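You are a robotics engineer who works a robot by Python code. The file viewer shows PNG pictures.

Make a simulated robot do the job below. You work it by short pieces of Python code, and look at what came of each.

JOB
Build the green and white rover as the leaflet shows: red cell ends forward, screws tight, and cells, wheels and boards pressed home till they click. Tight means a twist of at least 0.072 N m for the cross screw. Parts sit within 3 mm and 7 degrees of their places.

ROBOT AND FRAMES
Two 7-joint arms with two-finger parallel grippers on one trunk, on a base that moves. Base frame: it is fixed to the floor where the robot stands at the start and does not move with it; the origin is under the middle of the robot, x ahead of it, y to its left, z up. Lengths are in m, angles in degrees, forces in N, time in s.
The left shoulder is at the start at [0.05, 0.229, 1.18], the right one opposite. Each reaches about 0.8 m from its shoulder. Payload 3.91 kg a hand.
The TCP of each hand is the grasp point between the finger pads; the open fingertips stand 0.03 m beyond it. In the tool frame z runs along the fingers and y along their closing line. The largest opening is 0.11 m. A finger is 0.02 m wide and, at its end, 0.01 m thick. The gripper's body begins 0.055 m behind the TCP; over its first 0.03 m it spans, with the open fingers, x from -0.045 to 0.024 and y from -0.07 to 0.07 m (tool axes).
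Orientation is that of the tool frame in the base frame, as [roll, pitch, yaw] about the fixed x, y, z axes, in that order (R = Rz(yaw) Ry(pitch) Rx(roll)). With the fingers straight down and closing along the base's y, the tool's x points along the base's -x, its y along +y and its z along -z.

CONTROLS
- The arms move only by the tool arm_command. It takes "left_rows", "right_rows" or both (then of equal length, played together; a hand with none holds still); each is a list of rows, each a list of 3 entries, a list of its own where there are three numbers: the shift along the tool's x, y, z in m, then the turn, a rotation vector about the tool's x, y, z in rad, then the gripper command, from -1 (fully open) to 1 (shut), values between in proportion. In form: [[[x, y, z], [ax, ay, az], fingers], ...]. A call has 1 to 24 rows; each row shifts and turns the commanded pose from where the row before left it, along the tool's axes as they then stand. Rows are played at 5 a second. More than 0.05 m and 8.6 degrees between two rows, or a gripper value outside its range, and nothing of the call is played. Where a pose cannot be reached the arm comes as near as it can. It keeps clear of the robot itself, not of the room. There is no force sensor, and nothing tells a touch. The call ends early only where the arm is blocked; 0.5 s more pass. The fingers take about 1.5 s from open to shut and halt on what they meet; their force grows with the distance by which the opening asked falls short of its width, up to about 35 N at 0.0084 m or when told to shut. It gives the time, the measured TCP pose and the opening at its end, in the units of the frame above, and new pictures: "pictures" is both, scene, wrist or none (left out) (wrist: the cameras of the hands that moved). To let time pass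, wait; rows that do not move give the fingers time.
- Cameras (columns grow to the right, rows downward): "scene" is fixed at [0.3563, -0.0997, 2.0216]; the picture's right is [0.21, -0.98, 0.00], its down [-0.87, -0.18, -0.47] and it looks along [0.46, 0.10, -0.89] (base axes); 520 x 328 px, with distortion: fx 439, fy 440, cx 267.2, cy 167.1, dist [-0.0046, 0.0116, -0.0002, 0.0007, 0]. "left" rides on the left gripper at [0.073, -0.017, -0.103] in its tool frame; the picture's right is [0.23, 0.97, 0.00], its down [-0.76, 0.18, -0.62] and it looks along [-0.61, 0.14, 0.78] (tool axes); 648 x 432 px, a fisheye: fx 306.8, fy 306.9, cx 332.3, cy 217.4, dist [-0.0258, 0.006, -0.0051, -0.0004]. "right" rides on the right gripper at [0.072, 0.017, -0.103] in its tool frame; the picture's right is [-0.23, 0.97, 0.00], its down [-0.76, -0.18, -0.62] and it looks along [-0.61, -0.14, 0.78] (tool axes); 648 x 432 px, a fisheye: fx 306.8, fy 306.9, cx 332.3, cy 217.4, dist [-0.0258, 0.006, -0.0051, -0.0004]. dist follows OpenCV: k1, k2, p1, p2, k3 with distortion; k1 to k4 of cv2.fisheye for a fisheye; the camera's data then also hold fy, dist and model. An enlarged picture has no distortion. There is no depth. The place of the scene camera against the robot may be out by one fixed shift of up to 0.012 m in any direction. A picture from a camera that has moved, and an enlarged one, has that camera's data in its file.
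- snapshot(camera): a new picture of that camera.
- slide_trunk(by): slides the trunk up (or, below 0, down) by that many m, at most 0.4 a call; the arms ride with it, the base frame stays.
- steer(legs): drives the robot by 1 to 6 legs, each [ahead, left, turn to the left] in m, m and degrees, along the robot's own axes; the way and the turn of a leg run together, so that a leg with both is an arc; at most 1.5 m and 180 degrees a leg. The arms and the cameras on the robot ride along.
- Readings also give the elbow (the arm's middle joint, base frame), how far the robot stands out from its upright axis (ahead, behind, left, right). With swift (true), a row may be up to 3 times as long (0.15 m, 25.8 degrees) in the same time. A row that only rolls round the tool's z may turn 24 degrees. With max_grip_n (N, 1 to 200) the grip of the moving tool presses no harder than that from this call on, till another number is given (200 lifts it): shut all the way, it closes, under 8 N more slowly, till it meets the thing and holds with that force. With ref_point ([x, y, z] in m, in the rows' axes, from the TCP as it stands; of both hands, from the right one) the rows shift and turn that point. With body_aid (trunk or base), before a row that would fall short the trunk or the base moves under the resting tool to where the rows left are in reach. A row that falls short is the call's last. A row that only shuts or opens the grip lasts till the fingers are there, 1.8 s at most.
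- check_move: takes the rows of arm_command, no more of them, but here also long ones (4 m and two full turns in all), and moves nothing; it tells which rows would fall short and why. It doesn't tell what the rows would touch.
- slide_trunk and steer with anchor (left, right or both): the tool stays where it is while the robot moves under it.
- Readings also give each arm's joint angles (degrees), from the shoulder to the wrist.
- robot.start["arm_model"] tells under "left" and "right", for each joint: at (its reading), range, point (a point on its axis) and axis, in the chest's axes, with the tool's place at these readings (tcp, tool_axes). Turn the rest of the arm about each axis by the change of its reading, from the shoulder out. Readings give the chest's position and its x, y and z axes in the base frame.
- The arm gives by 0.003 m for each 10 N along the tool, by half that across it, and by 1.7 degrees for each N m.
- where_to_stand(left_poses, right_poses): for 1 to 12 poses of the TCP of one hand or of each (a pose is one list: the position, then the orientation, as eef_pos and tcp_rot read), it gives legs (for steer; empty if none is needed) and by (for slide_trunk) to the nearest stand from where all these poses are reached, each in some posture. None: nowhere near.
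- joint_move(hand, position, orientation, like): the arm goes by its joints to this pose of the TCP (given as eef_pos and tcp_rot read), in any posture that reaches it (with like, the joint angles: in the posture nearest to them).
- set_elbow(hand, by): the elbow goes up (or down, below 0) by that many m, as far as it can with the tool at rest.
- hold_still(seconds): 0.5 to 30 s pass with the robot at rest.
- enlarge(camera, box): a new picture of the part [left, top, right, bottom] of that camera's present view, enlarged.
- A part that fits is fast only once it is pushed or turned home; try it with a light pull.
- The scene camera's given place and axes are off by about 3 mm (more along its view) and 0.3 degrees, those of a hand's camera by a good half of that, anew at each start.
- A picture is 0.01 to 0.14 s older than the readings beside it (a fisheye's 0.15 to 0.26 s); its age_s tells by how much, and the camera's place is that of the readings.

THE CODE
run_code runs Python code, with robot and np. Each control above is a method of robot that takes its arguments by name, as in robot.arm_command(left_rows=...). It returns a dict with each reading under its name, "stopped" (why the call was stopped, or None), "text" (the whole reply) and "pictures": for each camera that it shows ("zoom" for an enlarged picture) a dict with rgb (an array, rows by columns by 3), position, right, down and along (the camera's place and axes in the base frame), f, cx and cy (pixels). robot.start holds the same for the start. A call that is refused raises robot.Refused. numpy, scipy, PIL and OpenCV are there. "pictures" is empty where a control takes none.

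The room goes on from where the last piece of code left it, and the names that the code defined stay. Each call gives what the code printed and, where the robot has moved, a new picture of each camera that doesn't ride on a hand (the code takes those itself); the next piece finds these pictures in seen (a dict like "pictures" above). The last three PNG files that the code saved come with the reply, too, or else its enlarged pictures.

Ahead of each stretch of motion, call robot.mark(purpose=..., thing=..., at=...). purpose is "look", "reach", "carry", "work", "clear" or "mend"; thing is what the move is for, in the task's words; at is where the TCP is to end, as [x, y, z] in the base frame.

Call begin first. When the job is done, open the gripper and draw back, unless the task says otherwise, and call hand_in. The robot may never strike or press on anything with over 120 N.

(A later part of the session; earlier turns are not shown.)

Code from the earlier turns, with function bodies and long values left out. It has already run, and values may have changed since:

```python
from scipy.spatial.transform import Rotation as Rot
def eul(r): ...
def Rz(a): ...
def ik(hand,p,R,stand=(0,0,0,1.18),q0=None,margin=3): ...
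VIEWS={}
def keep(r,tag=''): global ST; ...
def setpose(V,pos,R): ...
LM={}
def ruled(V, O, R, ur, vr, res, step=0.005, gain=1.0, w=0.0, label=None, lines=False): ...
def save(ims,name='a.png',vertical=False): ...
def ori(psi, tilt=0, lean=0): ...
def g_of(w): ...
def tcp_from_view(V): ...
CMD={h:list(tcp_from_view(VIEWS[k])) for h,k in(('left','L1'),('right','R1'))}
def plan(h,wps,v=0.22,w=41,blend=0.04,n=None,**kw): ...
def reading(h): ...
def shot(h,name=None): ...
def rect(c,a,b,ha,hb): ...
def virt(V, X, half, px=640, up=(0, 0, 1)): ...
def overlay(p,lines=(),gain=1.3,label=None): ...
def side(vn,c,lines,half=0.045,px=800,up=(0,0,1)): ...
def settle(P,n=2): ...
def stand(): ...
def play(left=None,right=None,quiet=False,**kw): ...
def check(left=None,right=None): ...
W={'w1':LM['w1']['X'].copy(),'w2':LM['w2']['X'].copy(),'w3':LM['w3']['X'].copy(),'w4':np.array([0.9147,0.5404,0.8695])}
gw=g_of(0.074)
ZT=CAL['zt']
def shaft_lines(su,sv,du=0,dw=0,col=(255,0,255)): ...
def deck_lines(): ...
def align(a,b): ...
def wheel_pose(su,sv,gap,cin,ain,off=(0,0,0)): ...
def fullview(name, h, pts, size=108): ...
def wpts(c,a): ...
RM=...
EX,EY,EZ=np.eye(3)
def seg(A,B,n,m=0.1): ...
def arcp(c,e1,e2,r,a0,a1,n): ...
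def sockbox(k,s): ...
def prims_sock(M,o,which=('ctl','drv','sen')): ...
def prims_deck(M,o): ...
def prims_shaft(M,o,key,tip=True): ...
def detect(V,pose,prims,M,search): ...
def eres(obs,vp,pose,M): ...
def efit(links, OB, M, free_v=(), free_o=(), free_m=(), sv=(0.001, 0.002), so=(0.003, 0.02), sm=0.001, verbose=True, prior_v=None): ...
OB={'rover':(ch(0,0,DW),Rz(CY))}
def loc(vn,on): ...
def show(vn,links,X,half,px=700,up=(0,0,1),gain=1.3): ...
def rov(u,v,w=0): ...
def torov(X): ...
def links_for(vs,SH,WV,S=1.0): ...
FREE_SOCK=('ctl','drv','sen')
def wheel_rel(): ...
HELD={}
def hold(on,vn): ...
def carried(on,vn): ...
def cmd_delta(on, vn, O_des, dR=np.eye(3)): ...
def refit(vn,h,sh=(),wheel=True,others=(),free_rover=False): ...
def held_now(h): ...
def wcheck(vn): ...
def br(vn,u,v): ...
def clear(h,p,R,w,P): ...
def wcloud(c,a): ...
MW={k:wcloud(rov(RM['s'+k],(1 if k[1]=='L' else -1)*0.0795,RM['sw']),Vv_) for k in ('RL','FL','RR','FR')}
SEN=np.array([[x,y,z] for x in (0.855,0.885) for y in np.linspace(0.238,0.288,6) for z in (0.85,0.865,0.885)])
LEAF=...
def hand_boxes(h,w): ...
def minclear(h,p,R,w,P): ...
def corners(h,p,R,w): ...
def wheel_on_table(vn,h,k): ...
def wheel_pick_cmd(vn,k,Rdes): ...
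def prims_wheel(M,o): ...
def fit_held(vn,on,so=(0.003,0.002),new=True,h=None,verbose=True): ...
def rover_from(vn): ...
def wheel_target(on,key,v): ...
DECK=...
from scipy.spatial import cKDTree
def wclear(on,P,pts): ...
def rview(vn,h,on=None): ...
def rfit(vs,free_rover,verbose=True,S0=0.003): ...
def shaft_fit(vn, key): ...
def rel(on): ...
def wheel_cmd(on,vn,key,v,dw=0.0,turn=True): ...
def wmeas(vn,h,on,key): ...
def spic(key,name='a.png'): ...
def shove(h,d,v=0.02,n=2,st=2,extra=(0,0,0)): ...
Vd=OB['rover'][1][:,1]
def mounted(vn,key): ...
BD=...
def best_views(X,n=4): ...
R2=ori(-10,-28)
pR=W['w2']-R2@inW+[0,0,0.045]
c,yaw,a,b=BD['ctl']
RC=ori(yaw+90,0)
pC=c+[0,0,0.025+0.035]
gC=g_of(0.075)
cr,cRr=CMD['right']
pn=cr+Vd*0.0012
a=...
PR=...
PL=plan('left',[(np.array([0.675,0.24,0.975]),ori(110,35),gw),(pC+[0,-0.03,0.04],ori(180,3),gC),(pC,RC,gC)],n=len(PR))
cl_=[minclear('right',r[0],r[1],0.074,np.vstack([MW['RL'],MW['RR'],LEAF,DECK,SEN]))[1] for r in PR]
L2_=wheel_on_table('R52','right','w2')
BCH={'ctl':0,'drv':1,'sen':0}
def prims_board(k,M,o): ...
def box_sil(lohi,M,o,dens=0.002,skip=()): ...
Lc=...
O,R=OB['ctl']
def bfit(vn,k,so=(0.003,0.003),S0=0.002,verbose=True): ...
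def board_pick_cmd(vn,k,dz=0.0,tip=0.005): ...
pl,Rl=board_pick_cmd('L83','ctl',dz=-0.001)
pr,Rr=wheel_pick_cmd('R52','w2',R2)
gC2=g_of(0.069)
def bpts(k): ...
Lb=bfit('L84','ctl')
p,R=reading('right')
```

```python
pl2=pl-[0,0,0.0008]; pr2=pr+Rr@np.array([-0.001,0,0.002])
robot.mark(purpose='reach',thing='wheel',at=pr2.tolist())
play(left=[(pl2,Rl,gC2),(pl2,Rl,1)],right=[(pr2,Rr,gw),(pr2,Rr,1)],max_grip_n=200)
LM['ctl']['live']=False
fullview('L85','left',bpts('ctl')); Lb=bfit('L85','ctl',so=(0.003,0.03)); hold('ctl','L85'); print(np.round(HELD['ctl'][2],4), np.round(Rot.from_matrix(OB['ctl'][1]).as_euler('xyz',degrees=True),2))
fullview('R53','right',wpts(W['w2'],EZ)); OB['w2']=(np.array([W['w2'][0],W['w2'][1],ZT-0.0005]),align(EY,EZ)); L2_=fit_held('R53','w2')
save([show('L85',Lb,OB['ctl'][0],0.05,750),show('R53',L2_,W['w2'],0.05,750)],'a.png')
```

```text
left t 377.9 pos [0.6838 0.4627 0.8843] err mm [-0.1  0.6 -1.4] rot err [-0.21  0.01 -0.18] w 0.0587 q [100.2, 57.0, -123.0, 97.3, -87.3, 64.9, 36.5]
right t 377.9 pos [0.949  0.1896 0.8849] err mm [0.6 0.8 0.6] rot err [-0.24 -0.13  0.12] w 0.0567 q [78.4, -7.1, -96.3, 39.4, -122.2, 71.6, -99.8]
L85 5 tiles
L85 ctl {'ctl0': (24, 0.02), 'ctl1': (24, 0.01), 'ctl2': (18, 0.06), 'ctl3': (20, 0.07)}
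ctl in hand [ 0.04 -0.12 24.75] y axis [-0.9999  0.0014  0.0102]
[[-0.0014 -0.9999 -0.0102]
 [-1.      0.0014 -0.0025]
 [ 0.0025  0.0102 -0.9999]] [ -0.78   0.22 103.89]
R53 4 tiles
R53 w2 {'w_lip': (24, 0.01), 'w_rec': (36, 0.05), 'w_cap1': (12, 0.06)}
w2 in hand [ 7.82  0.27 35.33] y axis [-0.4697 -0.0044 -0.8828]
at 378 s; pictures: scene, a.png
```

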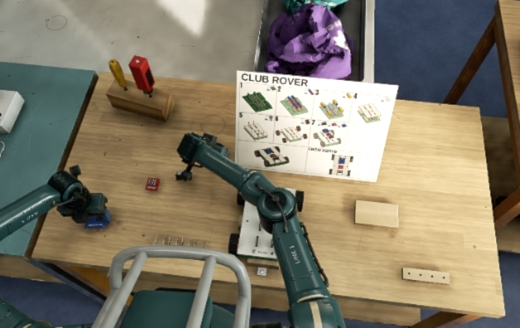

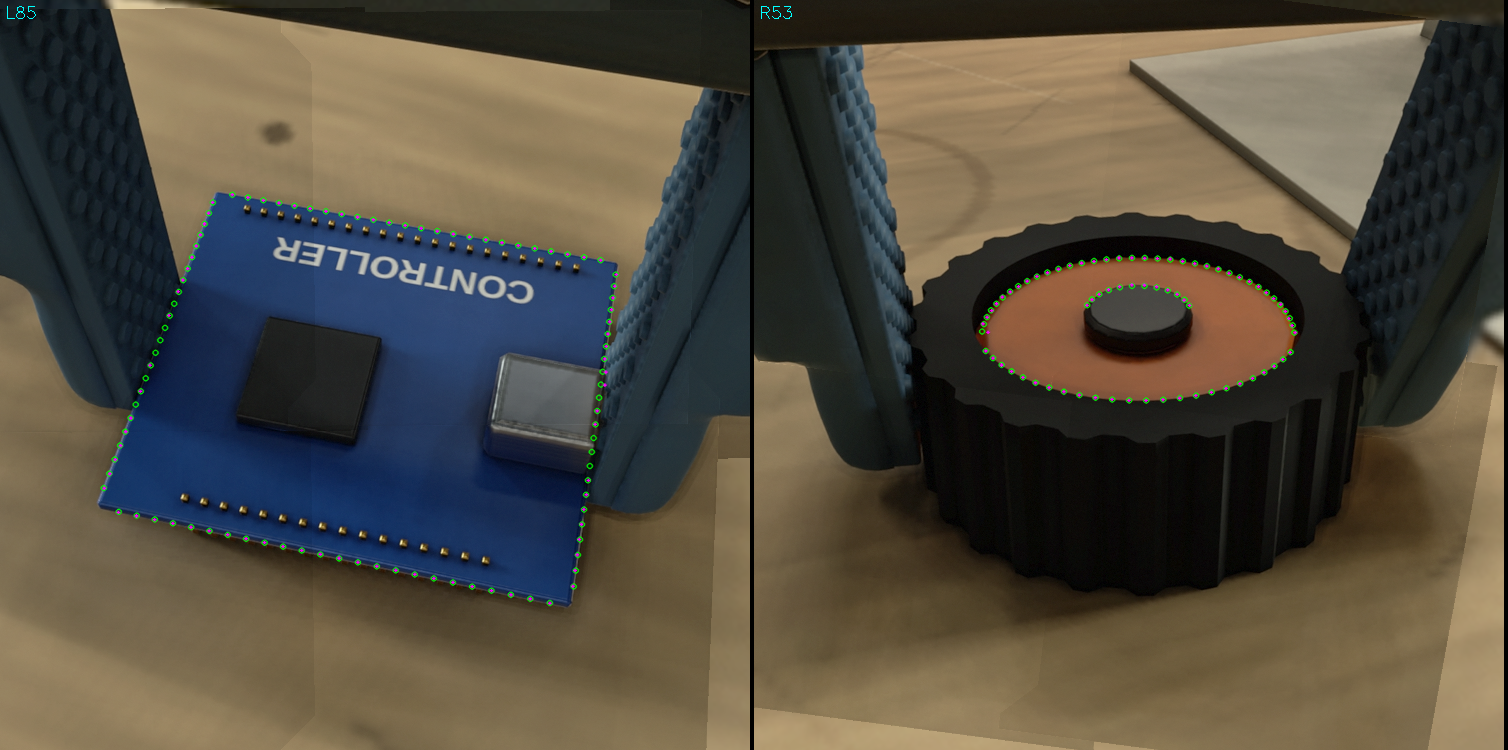

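```python
OB['ctl']=(OB['ctl'][0],Rz(103.89))
for S in (0.001,0.0005):
    L=[('L85','ctl',detect(VIEWS['L85'],OB['ctl'],prims_board('ctl',RM,loc('L85','ctl')),RM,S))]; efit(L,OB,RM,free_o=['ctl'],free_m=['bctl'],so=(0.003,0.001),verbose=S<0.001)
hold('ctl','L85'); print(RM['bctl'],np.round(Rot.from_matrix(OB['ctl'][1]).as_euler('xyz',degrees=True),2))
RM['sFR']=-0.0723
OB['rover']=(OB['rover'][0]+[-0.001,-0.0005,0],Rz(5.0))
pr,Rr=wheel_target('w2','FR',0.104); print(pr)
cr,cRr=CMD['right']
PR=plan('right',[(cr+[-0.018,0.003,0.065],cRr,1),(np.array([0.85,0.10,1.015]),ori(-20,-12),1),(np.array([0.75,-0.06,1.01]),ori(-55,25),1),(pr+[0.003,-0.015,0.045],ori(-82,55),1),(pr,Rr,1)],v_start=0.08,start_len=0.02)
ALL=np.vstack([MW['RL'],MW['RR'],MW['FL'],LEAF,DECK,SEN])
print(len(PR),'hand',[minclear('right',r[0],r[1],0.057,ALL)[1] for r in PR]); print('wheel',wclear('w2',PR,ALL))
q=ST['right_joint angles']
for i,(p,R,g) in enumerate(PR):
    q,e,a=ik('right',p,R,stand(),q)
    if i%2==0 or i==len(PR)-1: print(i,q.round())
ins=[(wheel_target('w2','FR',v)[0],Rr,1) for v in (0.08,0.06)]
print(ik('right',ins[-1][0],Rr,stand(),q)[0].round())
print(check(right=PR+ins)['text'])
```

```text
L85 ctl {'ctl0': (24, 0.02), 'ctl1': (24, 0.01), 'ctl2': (20, 0.03), 'ctl3': (21, 0.02)}
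ctl in hand [ 0.16 -0.11 24.68] y axis [-1.     -0.0001 -0.0034]
0.025488270736681685 [ -0.     0.03 103.8 ]
[ 0.6997 -0.1574  0.9087]
20 hand [19, 24, 23, 36, 58, 46, 52, 56, 57, 57, 55, 56, 52, 50, 46, 40, 46, 54, 50, 44]
wheel [36, 35, 36, 35, 46, 46, 47, 43, 40, 38, 39, 35, 36, 35, 27, 26, 35, 45, 47, 40]
0 [  79.   -7.  -96.   41. -122.   73.  -99.]
2 [  83.   -4.  -95.   49. -121.   77.  -97.]
4 [  87.    7.  -90.   68. -114.   89.  -89.]
6 [  88.   19.  -84.   85. -103.   97.  -79.]
8 [ 85.  31. -78.  96. -95.  97. -69.]
10 [ 80.  44. -74. 106. -85.  93. -61.]
12 [ 74.  58. -70. 113. -76.  86. -58.]
14 [ 65.  75. -69. 119. -67.  72. -63.]
16 [ 58.  90. -74. 121. -52.  57. -79.]
18 [  52.   94.  -85.  117.  -29.   46. -104.]
19 [  50.   92.  -88.  115.  -23.   44. -112.]
[  51.   87.  -88.  119.  -29.   37. -105.]
every row is in reach
at 378 s; pictures: scene
```

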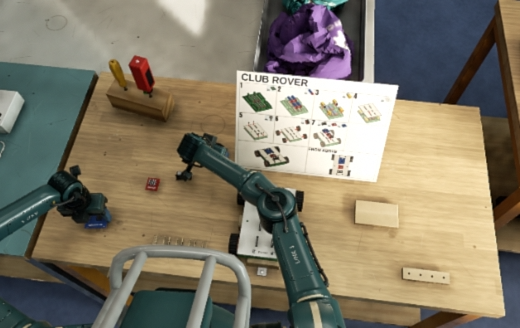

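```python
robot.mark(purpose='carry',thing='wheel',at=pr.tolist())
play(right=settle(PR))
rview('R54','right','w2'); L=rfit(['R54'],True); print(OB['rover'][0],np.degrees(Rot.from_matrix(OB['rover'][1]).as_rotvec()))
Ud,Vd,_=OB['rover'][1].T
RM['vtip']=0.0745; Ls=shaft_fit('R54','FR'); carried('w2','R54'); fit_held('R54','w2'); rel('w2')
fullview('R54b','right',[rov(u,v,w) for u in np.linspace(0.04,0.104,7) for v in (-0.07,-0.09) for w in (0.012,-0.017,-0.04)]); setpose(VIEWS['R54b'],VIEWS['R54']['pos'],VIEWS['R54']['R'])
save([show('R54',Ls,rov(RM['sFR'],-0.07,-0.015),0.016,600),mounted('R54b','RR')],'a.png')
```

```text
right t 382.5 pos [ 0.7025 -0.1559  0.9069] err mm [ 2.8  1.5 -1.8] rot err [-0.39  0.01  0.23] w 0.0567 q [42.6, 91.5, -80.6, 114.9, -23.7, 43.6, -111.4]
R54 11 tiles
R54 rover {'ctlL': (38, 0.05), 'ctlR': (38, 0.04), 'drvL': (19, 0.02), 'drvR': (38, 0.06), 'senL': (23, 0.01), 'senR': (34, 0.03), 'deck0+1t': (16, 0.05), 'deck0-1t': (16, 0.07), 'deck1+1t': (8, 0.07), 'deck1-1t': (19, 0.1), 'deck1-1b': (17, 0.03)}
R54 moved from reading [-0.   -0.04  0.  ] [-0.01  0.    0.  ]
[ 0.7601 -0.0118  0.915 ] [0.1474 0.0527 4.8898]
R54 rover {'shFR': (16, 0.01), 'tipFR': (8, 0.01), 'tipcFR': (8, 0.01)}
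FR u -72.10056283093807 tip 74.3436178443296
R54 w2 {'w_lip': (24, 0.01), 'w_rec': (36, 0.04), 'w_cap1': (12, 0.04)}
w2 in hand [ 7.91  0.22 35.57] y axis [-0.4698 -0.003  -0.8828]
w2 in rover mm [ -69.87 -103.09  -17.49] axis [  0.39 -57.29   0.46]
R54b 5 tiles
R54b mRR {'w_lip': (24, 0.01), 'w_rec': (36, 0.05), 'w_cap1': (12, 0.03)}
mRR in rover mm [ 70.73 -67.79 -14.87] axis [ -0.1  -57.28  -1.49]
sd [0.24 0.23 0.26 0.25 2.84 0.13]
at 383 s; pictures: scene, a.png
```

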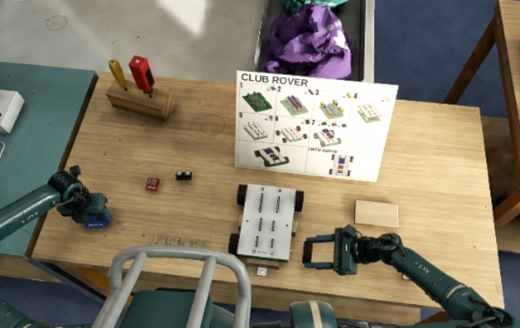

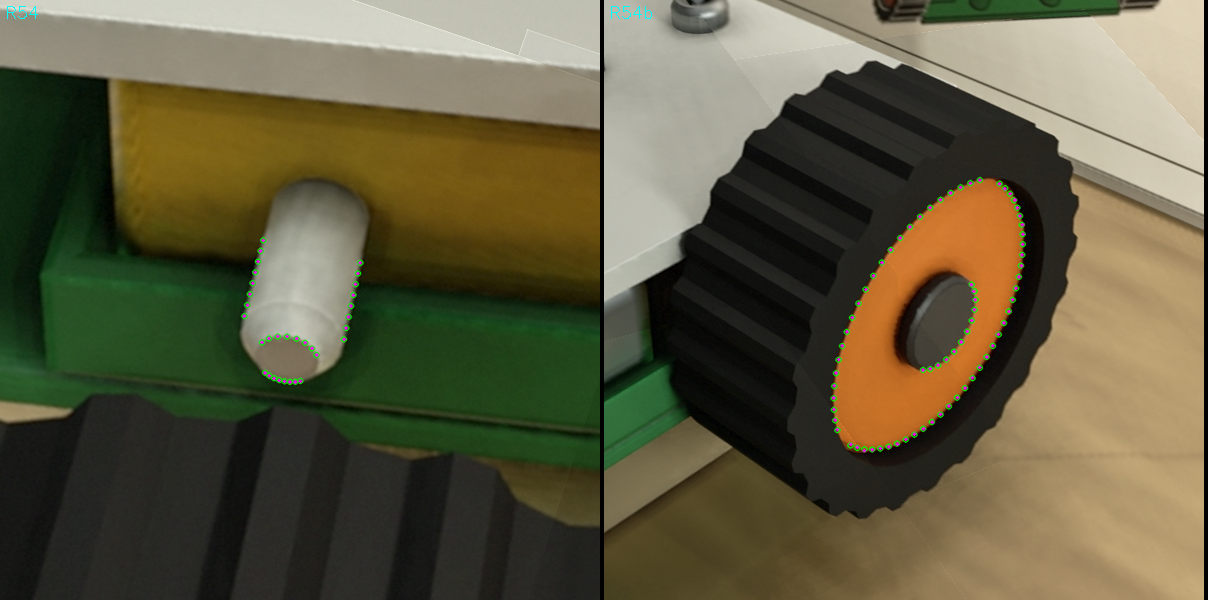

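```python
pr,Rr=wheel_cmd('w2','R54','FR',0.0768); prm,_=wheel_cmd('w2','R54','FR',0.092)
robot.mark(purpose='carry',thing='wheel',at=pr.tolist())
play(right=settle(plan('right',[(prm,Rr,1),(pr,Rr,1)],v=0.05,blend=0.01),3))
wmeas('R55','right','w2','FR'); spic('FR')
```

```text
right t 384.0 pos [ 0.6964 -0.1311  0.9099] err mm [ 1.4  0.4 -0.9] rot err [-0.45  0.06  0.11] w 0.0567 q [42.4, 89.7, -80.0, 118.2, -25.8, 39.0, -107.9]
R55 12 tiles
R55 w2 off u,w mm [-0.69  1.11] v 76.88 axis [-0.13 -0.15] slip [-0.0, 0.01, 0.02] rover shift [-0.4 -1.  -1. ] 4.92
at 384 s; pictures: scene, a.png
```

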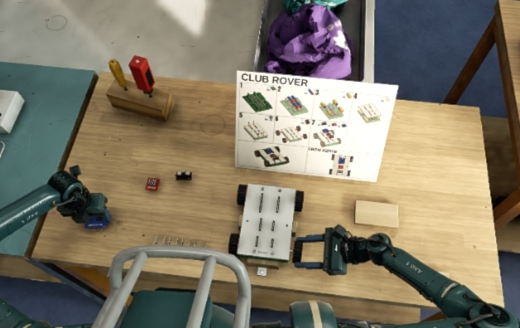

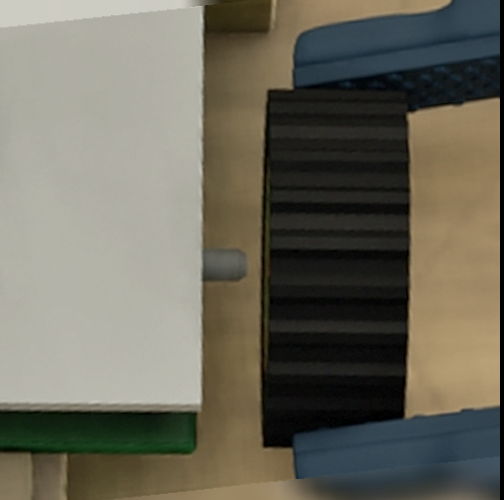

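```python
p=CMD['right'][0]+Ud*0.0006-[0,0,0.0008]+Vd*0.0016; R=CMD['right'][1]
robot.mark(purpose='carry',thing='wheel',at=p.tolist())
play(right=settle([(p,R,1)]))
wmeas('R56','right','w2','FR'); spic('FR')
```

```text
right t 384.7 pos [ 0.6966 -0.1298  0.909 ] err mm [ 1.1  0.  -1. ] rot err [-0.45  0.06  0.11] w 0.0567 q [42.5, 89.5, -80.0, 118.4, -26.0, 38.8, -107.6]
R56 11 tiles
R56 w2 off u,w mm [-0.81  0.94] v 75.46 axis [-0.13 -0.15] slip [0.0, 0.01, 0.02] rover shift [-0.5 -0.6 -1.1] 4.92
at 385 s; pictures: scene, a.png
```

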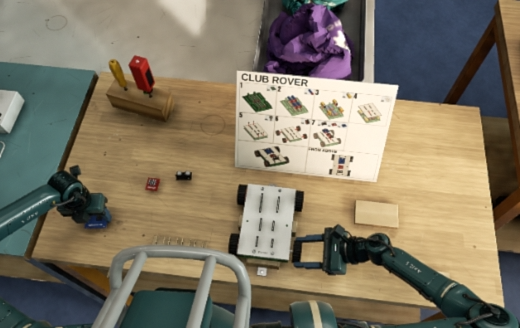

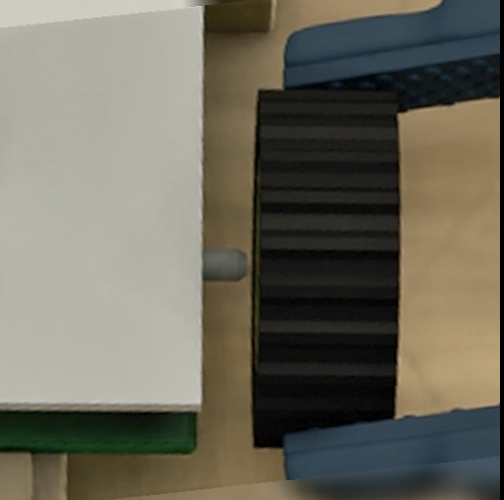

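```python
p=CMD['right'][0]+Ud*0.0008-[0,0,0.0008]+Vd*0.0004; R=CMD['right'][1]
robot.mark(purpose='carry',thing='wheel',at=p.tolist())
play(right=settle([(p,R,1)]))
wmeas('R57','right','w2','FR'); spic('FR')
```

```text
right t 385.4 pos [ 0.6969 -0.1294  0.9087] err mm [ 0.7 -0.  -0.5] rot err [-0.45  0.06  0.11] w 0.0567 q [42.4, 89.3, -80.0, 118.1, -26.1, 38.8, -107.7]
R57 13 tiles
R57 w2 off u,w mm [ 0.22 -0.14] v 75.06 axis [-0.1  -0.17] slip [-0.0, 0.02, 0.01] rover shift [-0.6 -1.2 -0.9] 4.91
at 385 s; pictures: scene, a.png
```

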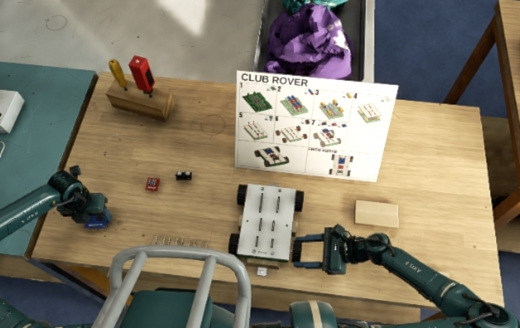

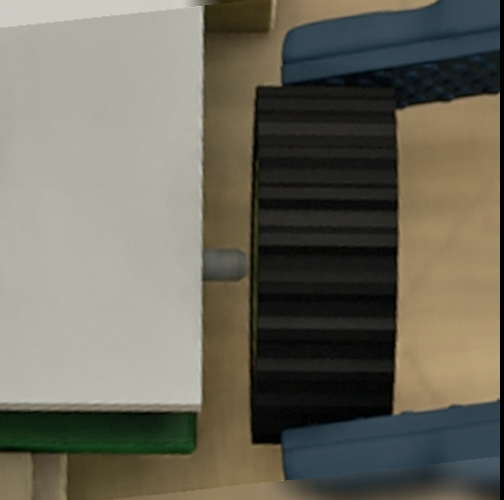

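```python
robot.mark(purpose='work',thing='wheel',at=(CMD['right'][0]+Vd*0.006).tolist())
shove('right',Vd*0.0058,v=0.015,n=2,extra=[0,0,0.0002])
wmeas('R58','right','w2','FR'); spic('FR')
```

```text
right t 386.3 pos [ 0.6964 -0.123   0.9095] err mm [0.7 0.6 0.1] rot err [-0.35 -0.03  0.14] w 0.0567 q [42.5, 88.6, -79.8, 118.6, -27.0, 37.9, -106.6]
R58 13 tiles
R58 w2 off u,w mm [ 0.37 -0.03] v 69.96 axis [ 0.08 -0.18] slip [-0.0, 0.02, 0.02] rover shift [-0.5 -0.4 -0.4] 4.71
at 386 s; pictures: scene, a.png
```

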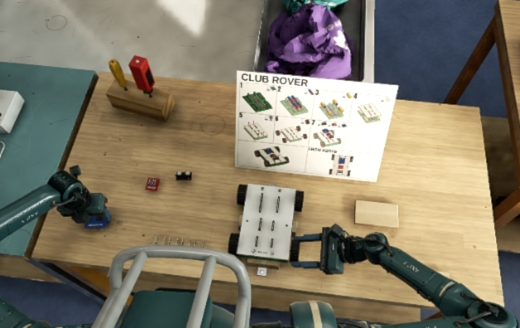

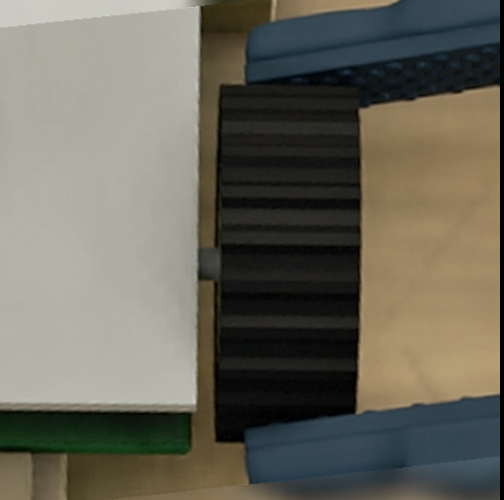

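```python
robot.mark(purpose='work',thing='wheel',at=(CMD['right'][0]+Vd*0.0045).tolist())
shove('right',Vd*0.0105,v=0.02,n=3)
wmeas('R59','right','w2','FR'); spic('FR')
```

```text
right t 387.6 pos [ 0.6957 -0.1197  0.9091] err mm [ 0.8 -6.6 -0.3] rot err [-0.65  0.04  0.01] w 0.0567 q [42.7, 88.2, -79.6, 119.1, -28.6, 37.1, -104.4]
R59 12 tiles
R59 w2 off u,w mm [0.48 0.2 ] v 66.66 axis [0.07 0.18] slip [0.0, 0.01, 0.0] rover shift [-0.8 -0.2 -0.7] 4.67
at 388 s; pictures: scene, a.png
```

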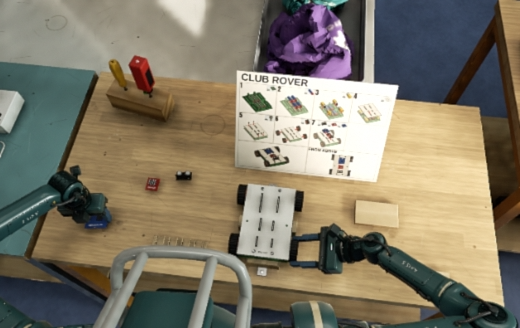

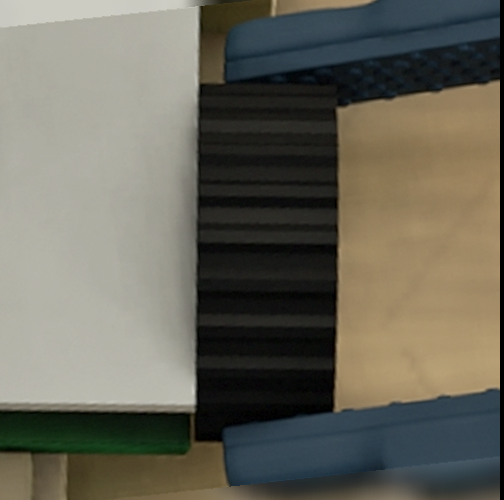

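```python
robot.mark(purpose='work',thing='wheel',at=(CMD['right'][0]-Vd*0.010).tolist())
shove('right',-Vd*0.0102,v=0.015,n=3)
wmeas('R60','right','w2','FR'); spic('FR')
```

```text
right t 389.2 pos [ 0.6962 -0.1223  0.9089] err mm [ 0.5  1.  -0.5] rot err [0.04 0.14 0.4 ] w 0.0567 q [42.2, 88.4, -79.6, 118.3, -26.4, 38.2, -107.1]
R60 13 tiles
R60 w2 off u,w mm [0.46 0.1 ] v 67.57 axis [ 0.01 -0.46] slip [0.0, 0.01, 0.01] rover shift [-0.9 -1.1 -0.7] 5.05
at 389 s; pictures: scene, a.png
```

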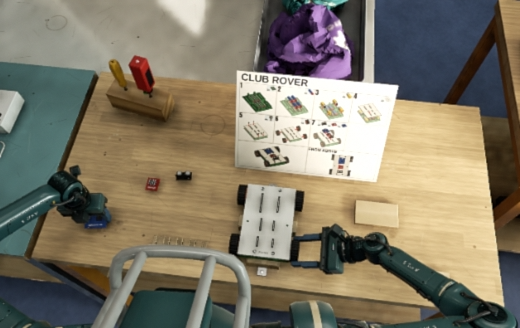

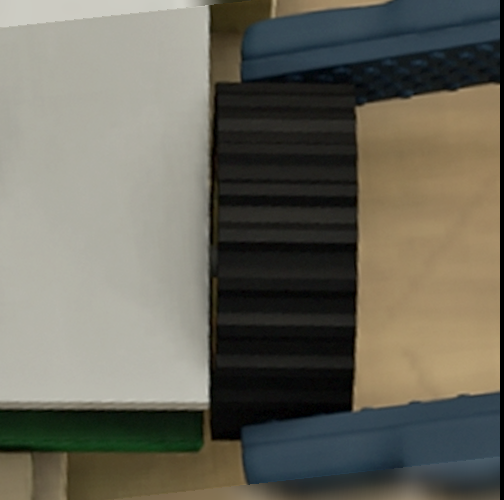

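```python
robot.mark(purpose='work',thing='wheel',at=(CMD['right'][0]-Vd*0.0014).tolist())
shove('right',-Vd*0.0014,v=0.015,n=1)
wmeas('R61','right','w2','FR'); spic('FR')
```

```text
right t 389.9 pos [ 0.6958 -0.1226  0.909 ] err mm [-0.   2.1 -0.4] rot err [0.04 0.1  0.41] w 0.0567 q [42.1, 88.5, -79.6, 118.3, -26.3, 38.2, -107.4]
R61 12 tiles
R61 w2 off u,w mm [-0.13  0.19] v 67.6 axis [-0.14 -0.57] slip [-0.0, 0.01, 0.02] rover shift [-1.  -1.1 -0.7] 5.22
at 390 s; pictures: scene, a.png
```

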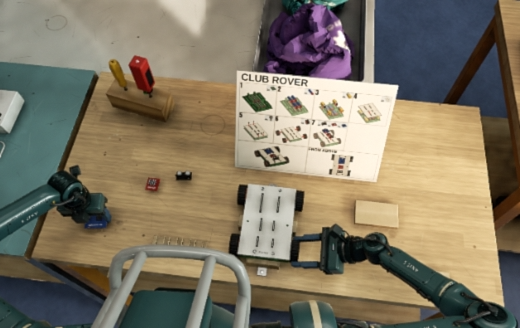

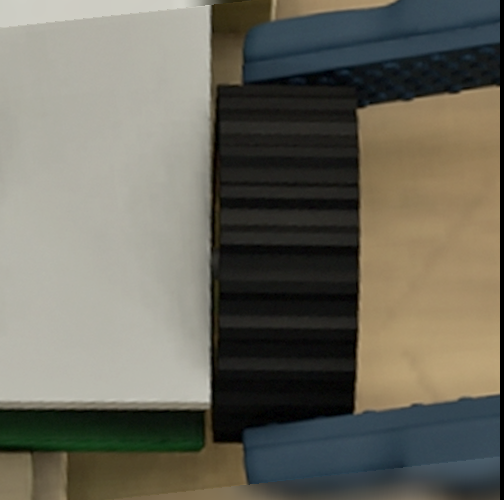

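```python
cr,cRr=CMD['right']; pn=cr+Vd*0.0015
robot.mark(purpose='clear',thing='wheel',at=[0.712,-0.19,0.94])
play(right=[(pn,cRr,1),(pn,cRr,gw)],quiet=True)
O2,yaw=rover_from('R61'); OB['rover']=(np.array([0.7597,-0.0128,0.9147]),Rz(5.2)); Ud,Vd,_=OB['rover'][1].T
HB=0.0084+0.0016   # board top above the deck when seated
def board_target(k,lift):
    O=rov(RM['u'+k],0,HB+lift); Rb=OB['rover'][1]; R=Rb@HELD[k][2].T; return O-R@HELD[k][1],R
pl,Rl=board_target('ctl',0.0084+0.010); print(pl,Rot.from_matrix(Rl@ori(95.2,0).T).as_rotvec()*57.3)
cl,cRl=CMD['left']
PL=plan('left',[(cl+[0,0,0.06],cRl,1),(np.array([0.745,0.24,1.0]),ori(140,0),1),(pl+[0,0.01,0.035],ori(97,0),1),(pl,Rl,1)],v_start=0.08,start_len=0.015,v_end=0.08,end_len=0.02)
PR=plan('right',[(pn-Vd*0.042+[0,0,0.010],cRr,gw),(np.array([0.712,-0.19,0.94]),ori(-80,78),gw)],v=0.12,v_start=0.08,start_len=0.02)
PRx=PR+[PR[-1]]*(len(PL)-len(PR))
print(len(PL),len(PR),[minclear('right',r[0],r[1],0.074,corners('left',l[0],l[1],0.06))[1] for l,r in zip(PL,PRx)])
def bcloud(k,p,R):
    O=p+R@HELD[k][1]; Rb=R@HELD[k][2]; return np.array([O+Rb@[x,y,-0.010] for x in np.linspace(-1,1,7)*RM['a'+k] for y in np.linspace(-1,1,7)*RM['b'+k]])
ALL=np.vstack([MW['RL'],MW['RR'],MW['FL'],MW['FR'],LEAF,DECK,SEN]); T_=cKDTree(ALL)
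print([round(T_.query(bcloud('ctl',p,R))[0].min()*1000) for p,R,g in PL]); print([minclear('left',p,R,0.06,ALL)[1] for p,R,g in PL])
ins=[(board_target('ctl',z)[0],Rl,1) for z in (0.0,-0.007)]
print(check(left=PL+ins,right=PRx)['text'])
for h,P in(('left',PL+ins),('right',PR)):
    q=ST[h+'_joint angles']
    for i,(p,R,g) in enumerate(P):
        q,e,a=ik(h,p,R,stand(),q)
        if i%4==0 or i==len(P)-1: print(h,i,q.round())
```

```text
[ 0.8054 -0.0084  0.9678] [-0.197   0.0275  0.0084]
19 6 [484, 499, 515, 512, 490, 460, 429, 400, 372, 347, 316, 282, 245, 212, 179, 152, 135, 130, 128]
[206, 206, 203, 186, 163, 145, 134, 121, 110, 107, 106, 84, 55, 40, 40, 40, 31, 17, 10]
[184, 190, 198, 188, 170, 157, 150, 136, 120, 113, 108, 89, 70, 45, 44, 46, 36, 22, 16]
every row is in reach
left 0 [ 101.   58. -123.   98.  -87.   66.   37.]
left 4 [ 108.   53. -119.  103.  -83.   74.   32.]
left 8 [ 107.   34. -112.  101.  -78.   76.   17.]
left 12 [ 102.    9. -103.   85.  -77.   80.   -2.]
left 16 [ 93. -15. -95.  57. -84.  87. -27.]
left 20 [ 89. -17. -98.  55. -87.  83. -28.]
right 0 [  42.   89.  -79.  118.  -26.   39. -108.]
right 4 [  42.   91.  -81.  105.   -9.   62. -124.]
right 5 [  42.   90.  -81.  102.   -7.   66. -126.]
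at 391 s; pictures: scene
```

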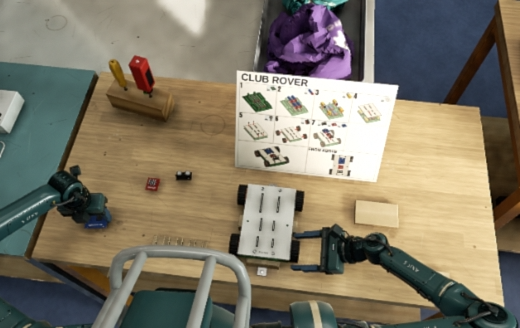

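```python
robot.mark(purpose='carry',thing='controller board',at=pl.tolist())
play(left=settle(PL),right=PRx)
def board_view(vn,k,h='left'):
    rview(vn,h,k); carried(k,vn); return VIEWS[vn]
board_view('L86','ctl'); rview('R62','right')
a_=shot('left'); b_=shot('right'); save([a_['rgb'],b_['rgb']],'a.png')
def board_lines(k,col=(0,255,255)):
    O,R=OB[k]; return [(rect(O,R[:,0],R[:,1],RM['a'+k],RM['b'+k]),col)]
def rsock_lines(col=(255,255,0)):
    return [(rect(rov(RM['u'+k],s*RM['v'+k],RM['hs']),Ud,Vd,RM[('L' if s>0 else 'R')+k],RM['hw']),col) for k in('ctl','drv','sen') for s in(1,-1)]
save([overlay(virt(VIEWS['L86'],rov(0.02,0,0.01),(0.11,0.07),1500),board_lines('ctl')+rsock_lines())],'b.png')
save([overlay(virt(VIEWS['R62'],rov(0.0,0,0.01),(0.11,0.05),1500),board_lines('ctl')+rsock_lines())],'c.png')
```

```text
left t 394.9 pos [ 0.8041 -0.0097  0.9672] err mm [-1.3 -1.3 -0.6] rot err [0.07 0.26 0.19] w 0.0587 q [95.3, -17.9, -103.2, 55.1, -77.0, 80.9, -28.8]
right t 394.9 pos [ 0.7135 -0.1898  0.9388] err mm [ 1.5  0.2 -1.2] rot err [-0.06 -0.24 -0.08] w 0.0744 q [41.3, 89.9, -80.3, 102.2, -6.7, 66.0, -126.5]
L86 17 tiles
R62 8 tiles
at 395 s; pictures: scene, a.png, b.png, c.png
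```

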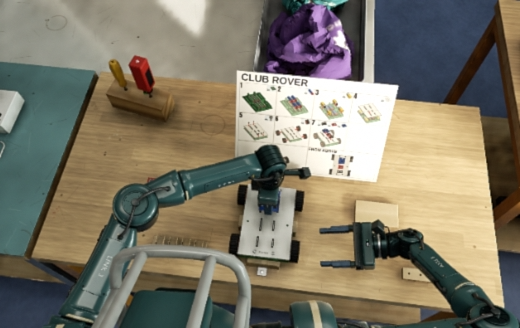

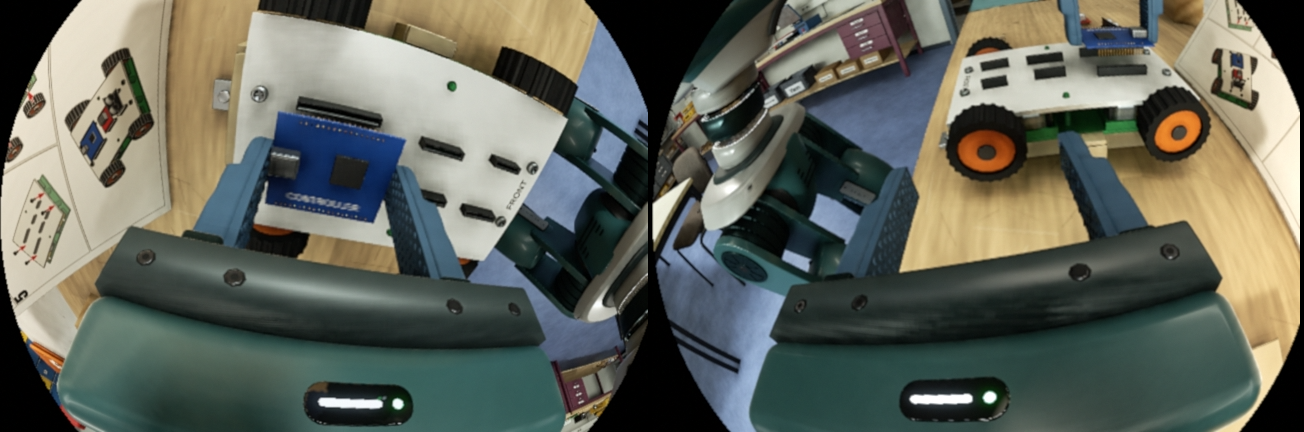

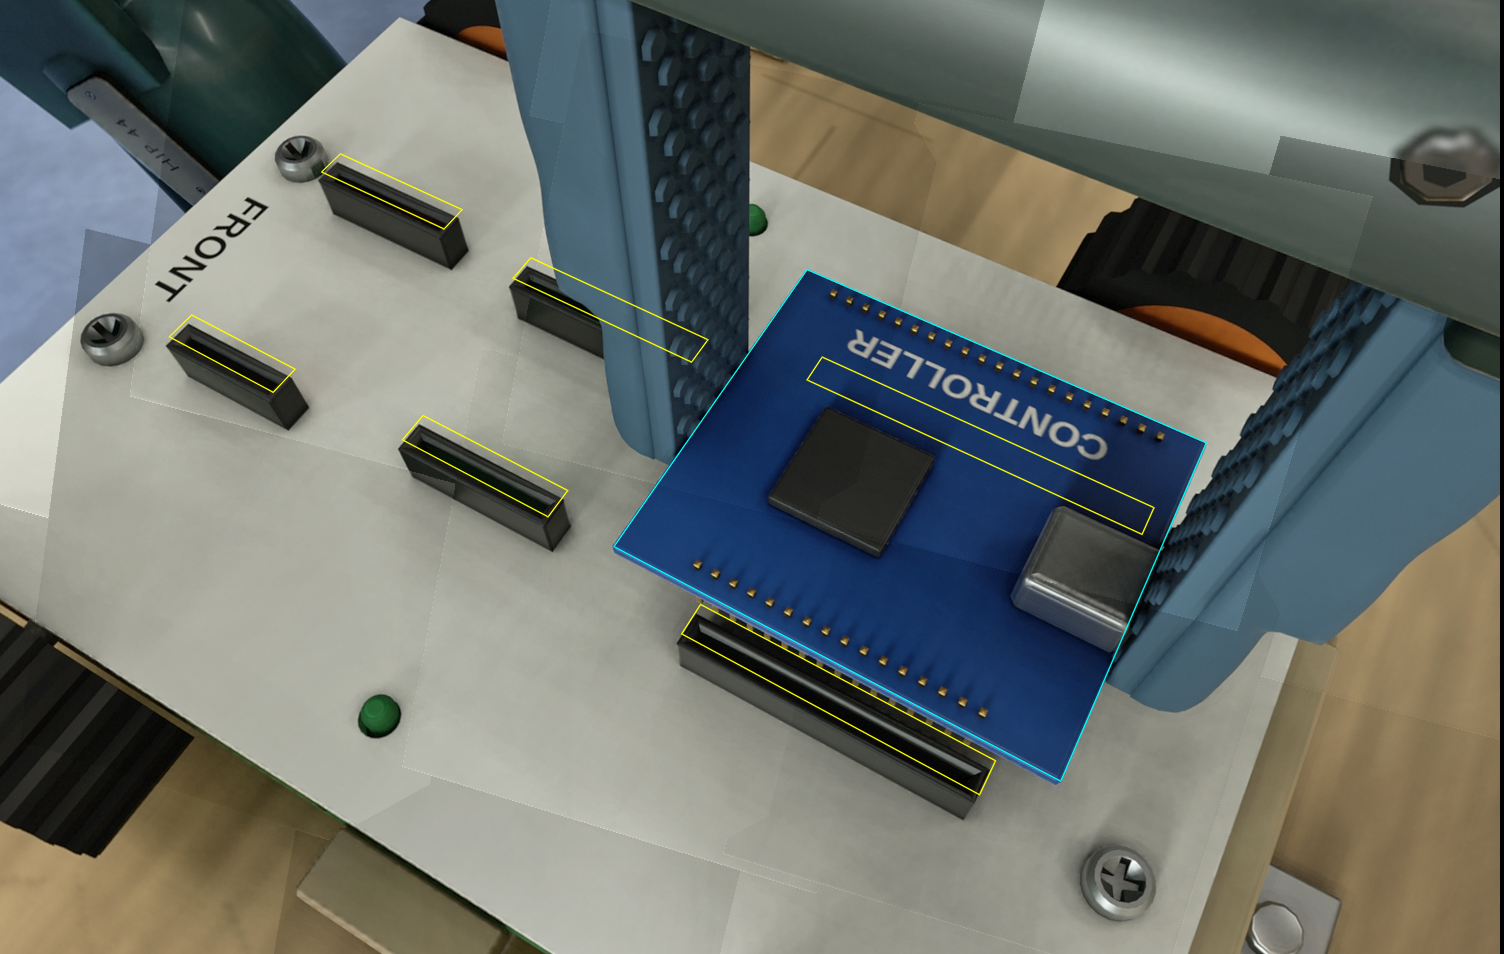

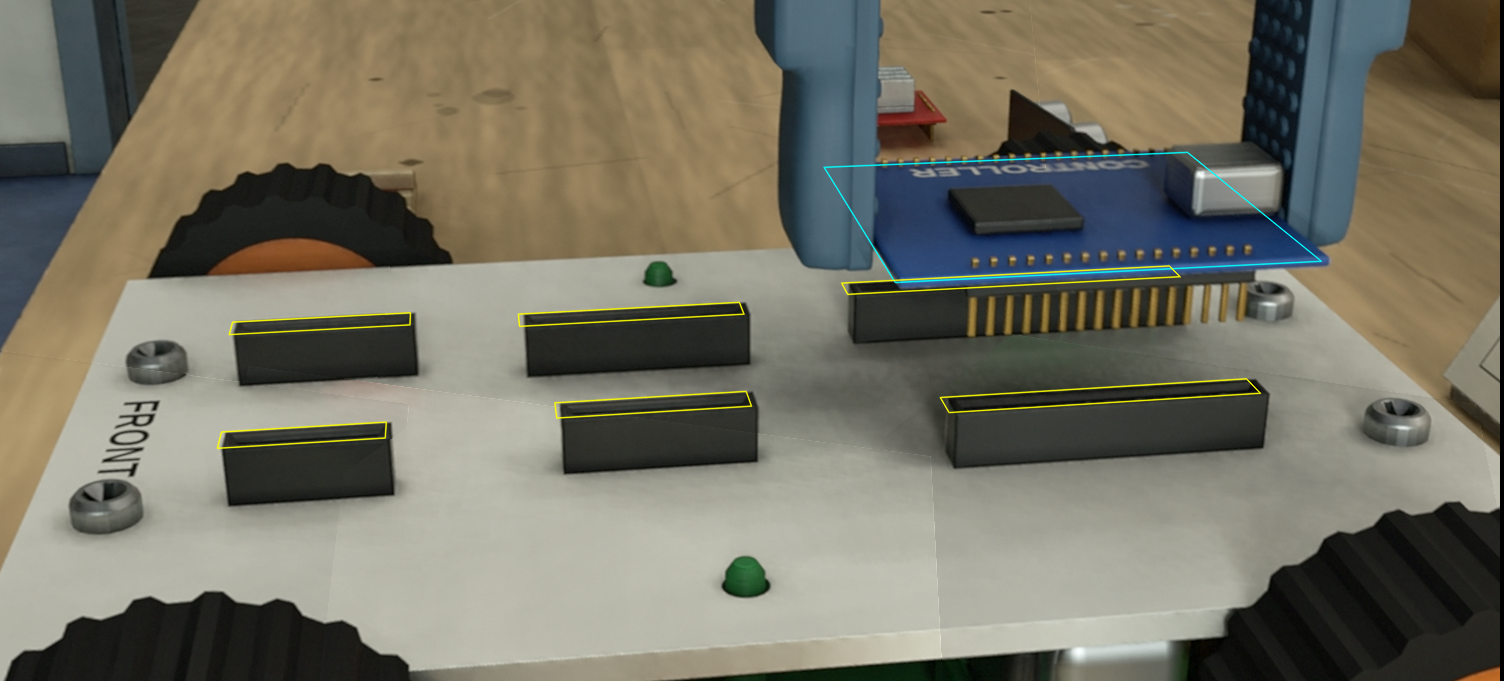

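```python
def hits(o,X,O,R,lo,hi):
    a=R.T@(o-O); d=(X-o)@R; d=np.where(np.abs(d)<1e-9,1e-9,d); t0=(np.array(lo)-a)/d; t1=(np.array(hi)-a)/d
    tn=np.minimum(t0,t1).max(1); tf=np.maximum(t0,t1).min(1); return (tn<tf)&(tf>0)&(tn<1.0)
BTOP={'ctl':0.009,'drv':0.012,'sen':0.022}
PLACED=[]
def occluders(vn,k,hand=True):
    out=[]; m=0.0015
    for b in PLACED+([k] if k else []):
        out.append((*OB[b],(-RM['a'+b]-m,-RM['b'+b]-m,-0.0105),(RM['a'+b]+m,RM['b'+b]+m,0.001)))
        out.append((*OB[b],(-0.012 if b!='ctl' else 0.014,-0.024 if b=='sen' else -0.012,0),(0.012 if b!='ctl' else 0.031,0.024 if b=='sen' else 0.008,BTOP[b])))
    if hand:
        s=VIEWS[vn]['state']; p=np.array(s['left_eef_pos']); R=eul(s['left_tcp_rot'])
        for n,(lo,hi) in hand_boxes('left',s['left_width']).items():
            if n[0] in 'fFb': out.append((p,R,np.array(lo)-0.002,np.array(hi)+0.002))
    return out
def unhide(vn,on,obs,occ):
    O,R=OB[on]; o=loc(vn,on); out=[]
    for P,idx,D in obs:
        X=O+P['fn'](RM,o)[0][idx]@R.T; bad=np.zeros(len(X),bool)
        for b in occ: bad|=hits(VIEWS[vn]['pos'],X,*b)
        if (~bad).any(): out.append((P,idx[~bad],D[~bad]))
    return out
def rfit2(vs,k,free_rover=False,verbose=True):
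    for S in (0.003,0.0007):
        if k: carried(k,vs[0])
        L=[(vn,'rover',unhide(vn,'rover',detect(VIEWS[vn],OB['rover'],prims_sock(RM,loc(vn,'rover'),FREE_SOCK)+prims_deck(RM,loc(vn,'rover')) if S<0.001 else prims_sock(RM,loc(vn,'rover'),FREE_SOCK)+[p for p in prims_deck(RM,loc(vn,'rover')) if p['pol']<0 and p['tag'][-1]=='t'],RM,S),occluders(vn,k))) for vn in vs]
        efit(L,OB,RM,free_v=vs,free_o=['rover'] if free_rover else [],so=(0.002,0.005),verbose=verbose and S<0.001)
    if k: carried(k,vs[0])
    return L
def brel(k,tag=''):
    O,R=OB[k]; x=torov(O); print(tag,k,'off u,v mm',np.round((x[:2]-[RM['u'+k],0])*1000,2),'top',round(x[2]*1000,2),'rpy',np.round(Rot.from_matrix(OB['rover'][1].T@R).as_euler('xyz',degrees=True),2))
L=rfit2(['L86','R62'],'ctl',True); Ud,Vd,_=OB['rover'][1].T; print(OB['rover'][0],np.degrees(Rot.from_matrix(OB['rover'][1]).as_rotvec())); brel('ctl','carried')
def finger_occ(vn): return [b for b in occluders(vn,None)[2*len(PLACED):]]
def bfit2(vs,k,free_m=(),so=(0.002,0.02)):
    for S in (0.0012,0.0005):
        Lb=[(vn,k,unhide(vn,k,detect(VIEWS[vn],OB[k],prims_board(k,RM,loc(vn,k)),RM,S),finger_occ(vn))) for vn in vs]; efit(Lb,OB,RM,free_o=[k],free_m=free_m,so=so,verbose=S<0.001)
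    return Lb
Lb=bfit2(['L86','R62'],'ctl'); brel('ctl','stereo')
def pin_lines(k,n=None,col=(255,0,255)):
    O,R=OB[k]; out=[]
    for s,N in zip((1,-1),NPIN[k]):
        for i in (0,N-1):
            x=(i-(N-1)/2)*0.00254; out.append(([O+R@[x,s*RM['v'+k],-0.004],O+R@[x,s*RM['v'+k],-0.010]],col))
    return out
NPIN={'ctl':(20,16),'drv':(12,9),'sen':(9,7)}
save([overlay(virt(VIEWS['R62'],OB['ctl'][0]-[0,0,0.012],(0.045,0.025),1500),board_lines('ctl')+rsock_lines()+pin_lines('ctl'))],'c.png')
save([overlay(virt(VIEWS['L86'],OB['ctl'][0]-[0,0,0.012],(0.05,0.04),1200,up=Vd),board_lines('ctl')+rsock_lines()+pin_lines('ctl'))],'b.png')
```

```text
L86 rover {'ctlR': (22, 0.02), 'drvL': (3, 0.02), 'drvR': (38, 0.05), 'senL': (38, 0.02), 'senR': (34, 0.04), 'deck0+1t': (10, 0.07), 'deck0-1t': (16, 0.05), 'deck1+1t': (11, 0.02), 'deck1-1t': (22, 0.12)}
R62 rover {'ctlL': (6, 0.06), 'ctlR': (32, 0.01), 'drvL': (38, 0.02), 'drvR': (38, 0.01), 'senL': (38, 0.06), 'senR': (34, 0.03), 'deck0+1t': (11, 0.01), 'deck0-1t': (16, 0.06), 'deck1+1t': (12, 0.07), 'deck1-1t': (12, 0.13), 'deck1-1b': (9, 0.02)}
L86 moved from reading [ 0.36 -0.07  0.67] [-0.01  0.04 -0.04]
R62 moved from reading [-0.35  0.07 -0.66] [-0.02 -0.03  0.06]
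[ 0.76   -0.0141  0.9144] [-0.0119 -0.053   5.1441]
carried ctl off u,v mm [-0.83  0.63] top 28.88 rpy [0.09 0.32 0.19]
L86 ctl {'ctl0': (24, 0.09), 'ctl1': (24, 0.02), 'ctl2': (10, 0.15), 'ctl3': (6, 0.05)}
R62 ctl {'ctl0': (24, 0.02), 'ctl1': (5, 0.43), 'ctl3': (4, 0.23)}
stereo ctl off u,v mm [-0.82  0.28] top 29.63 rpy [-0.59  0.01  0.02]
at 395 s; pictures: c.png, b.png
```

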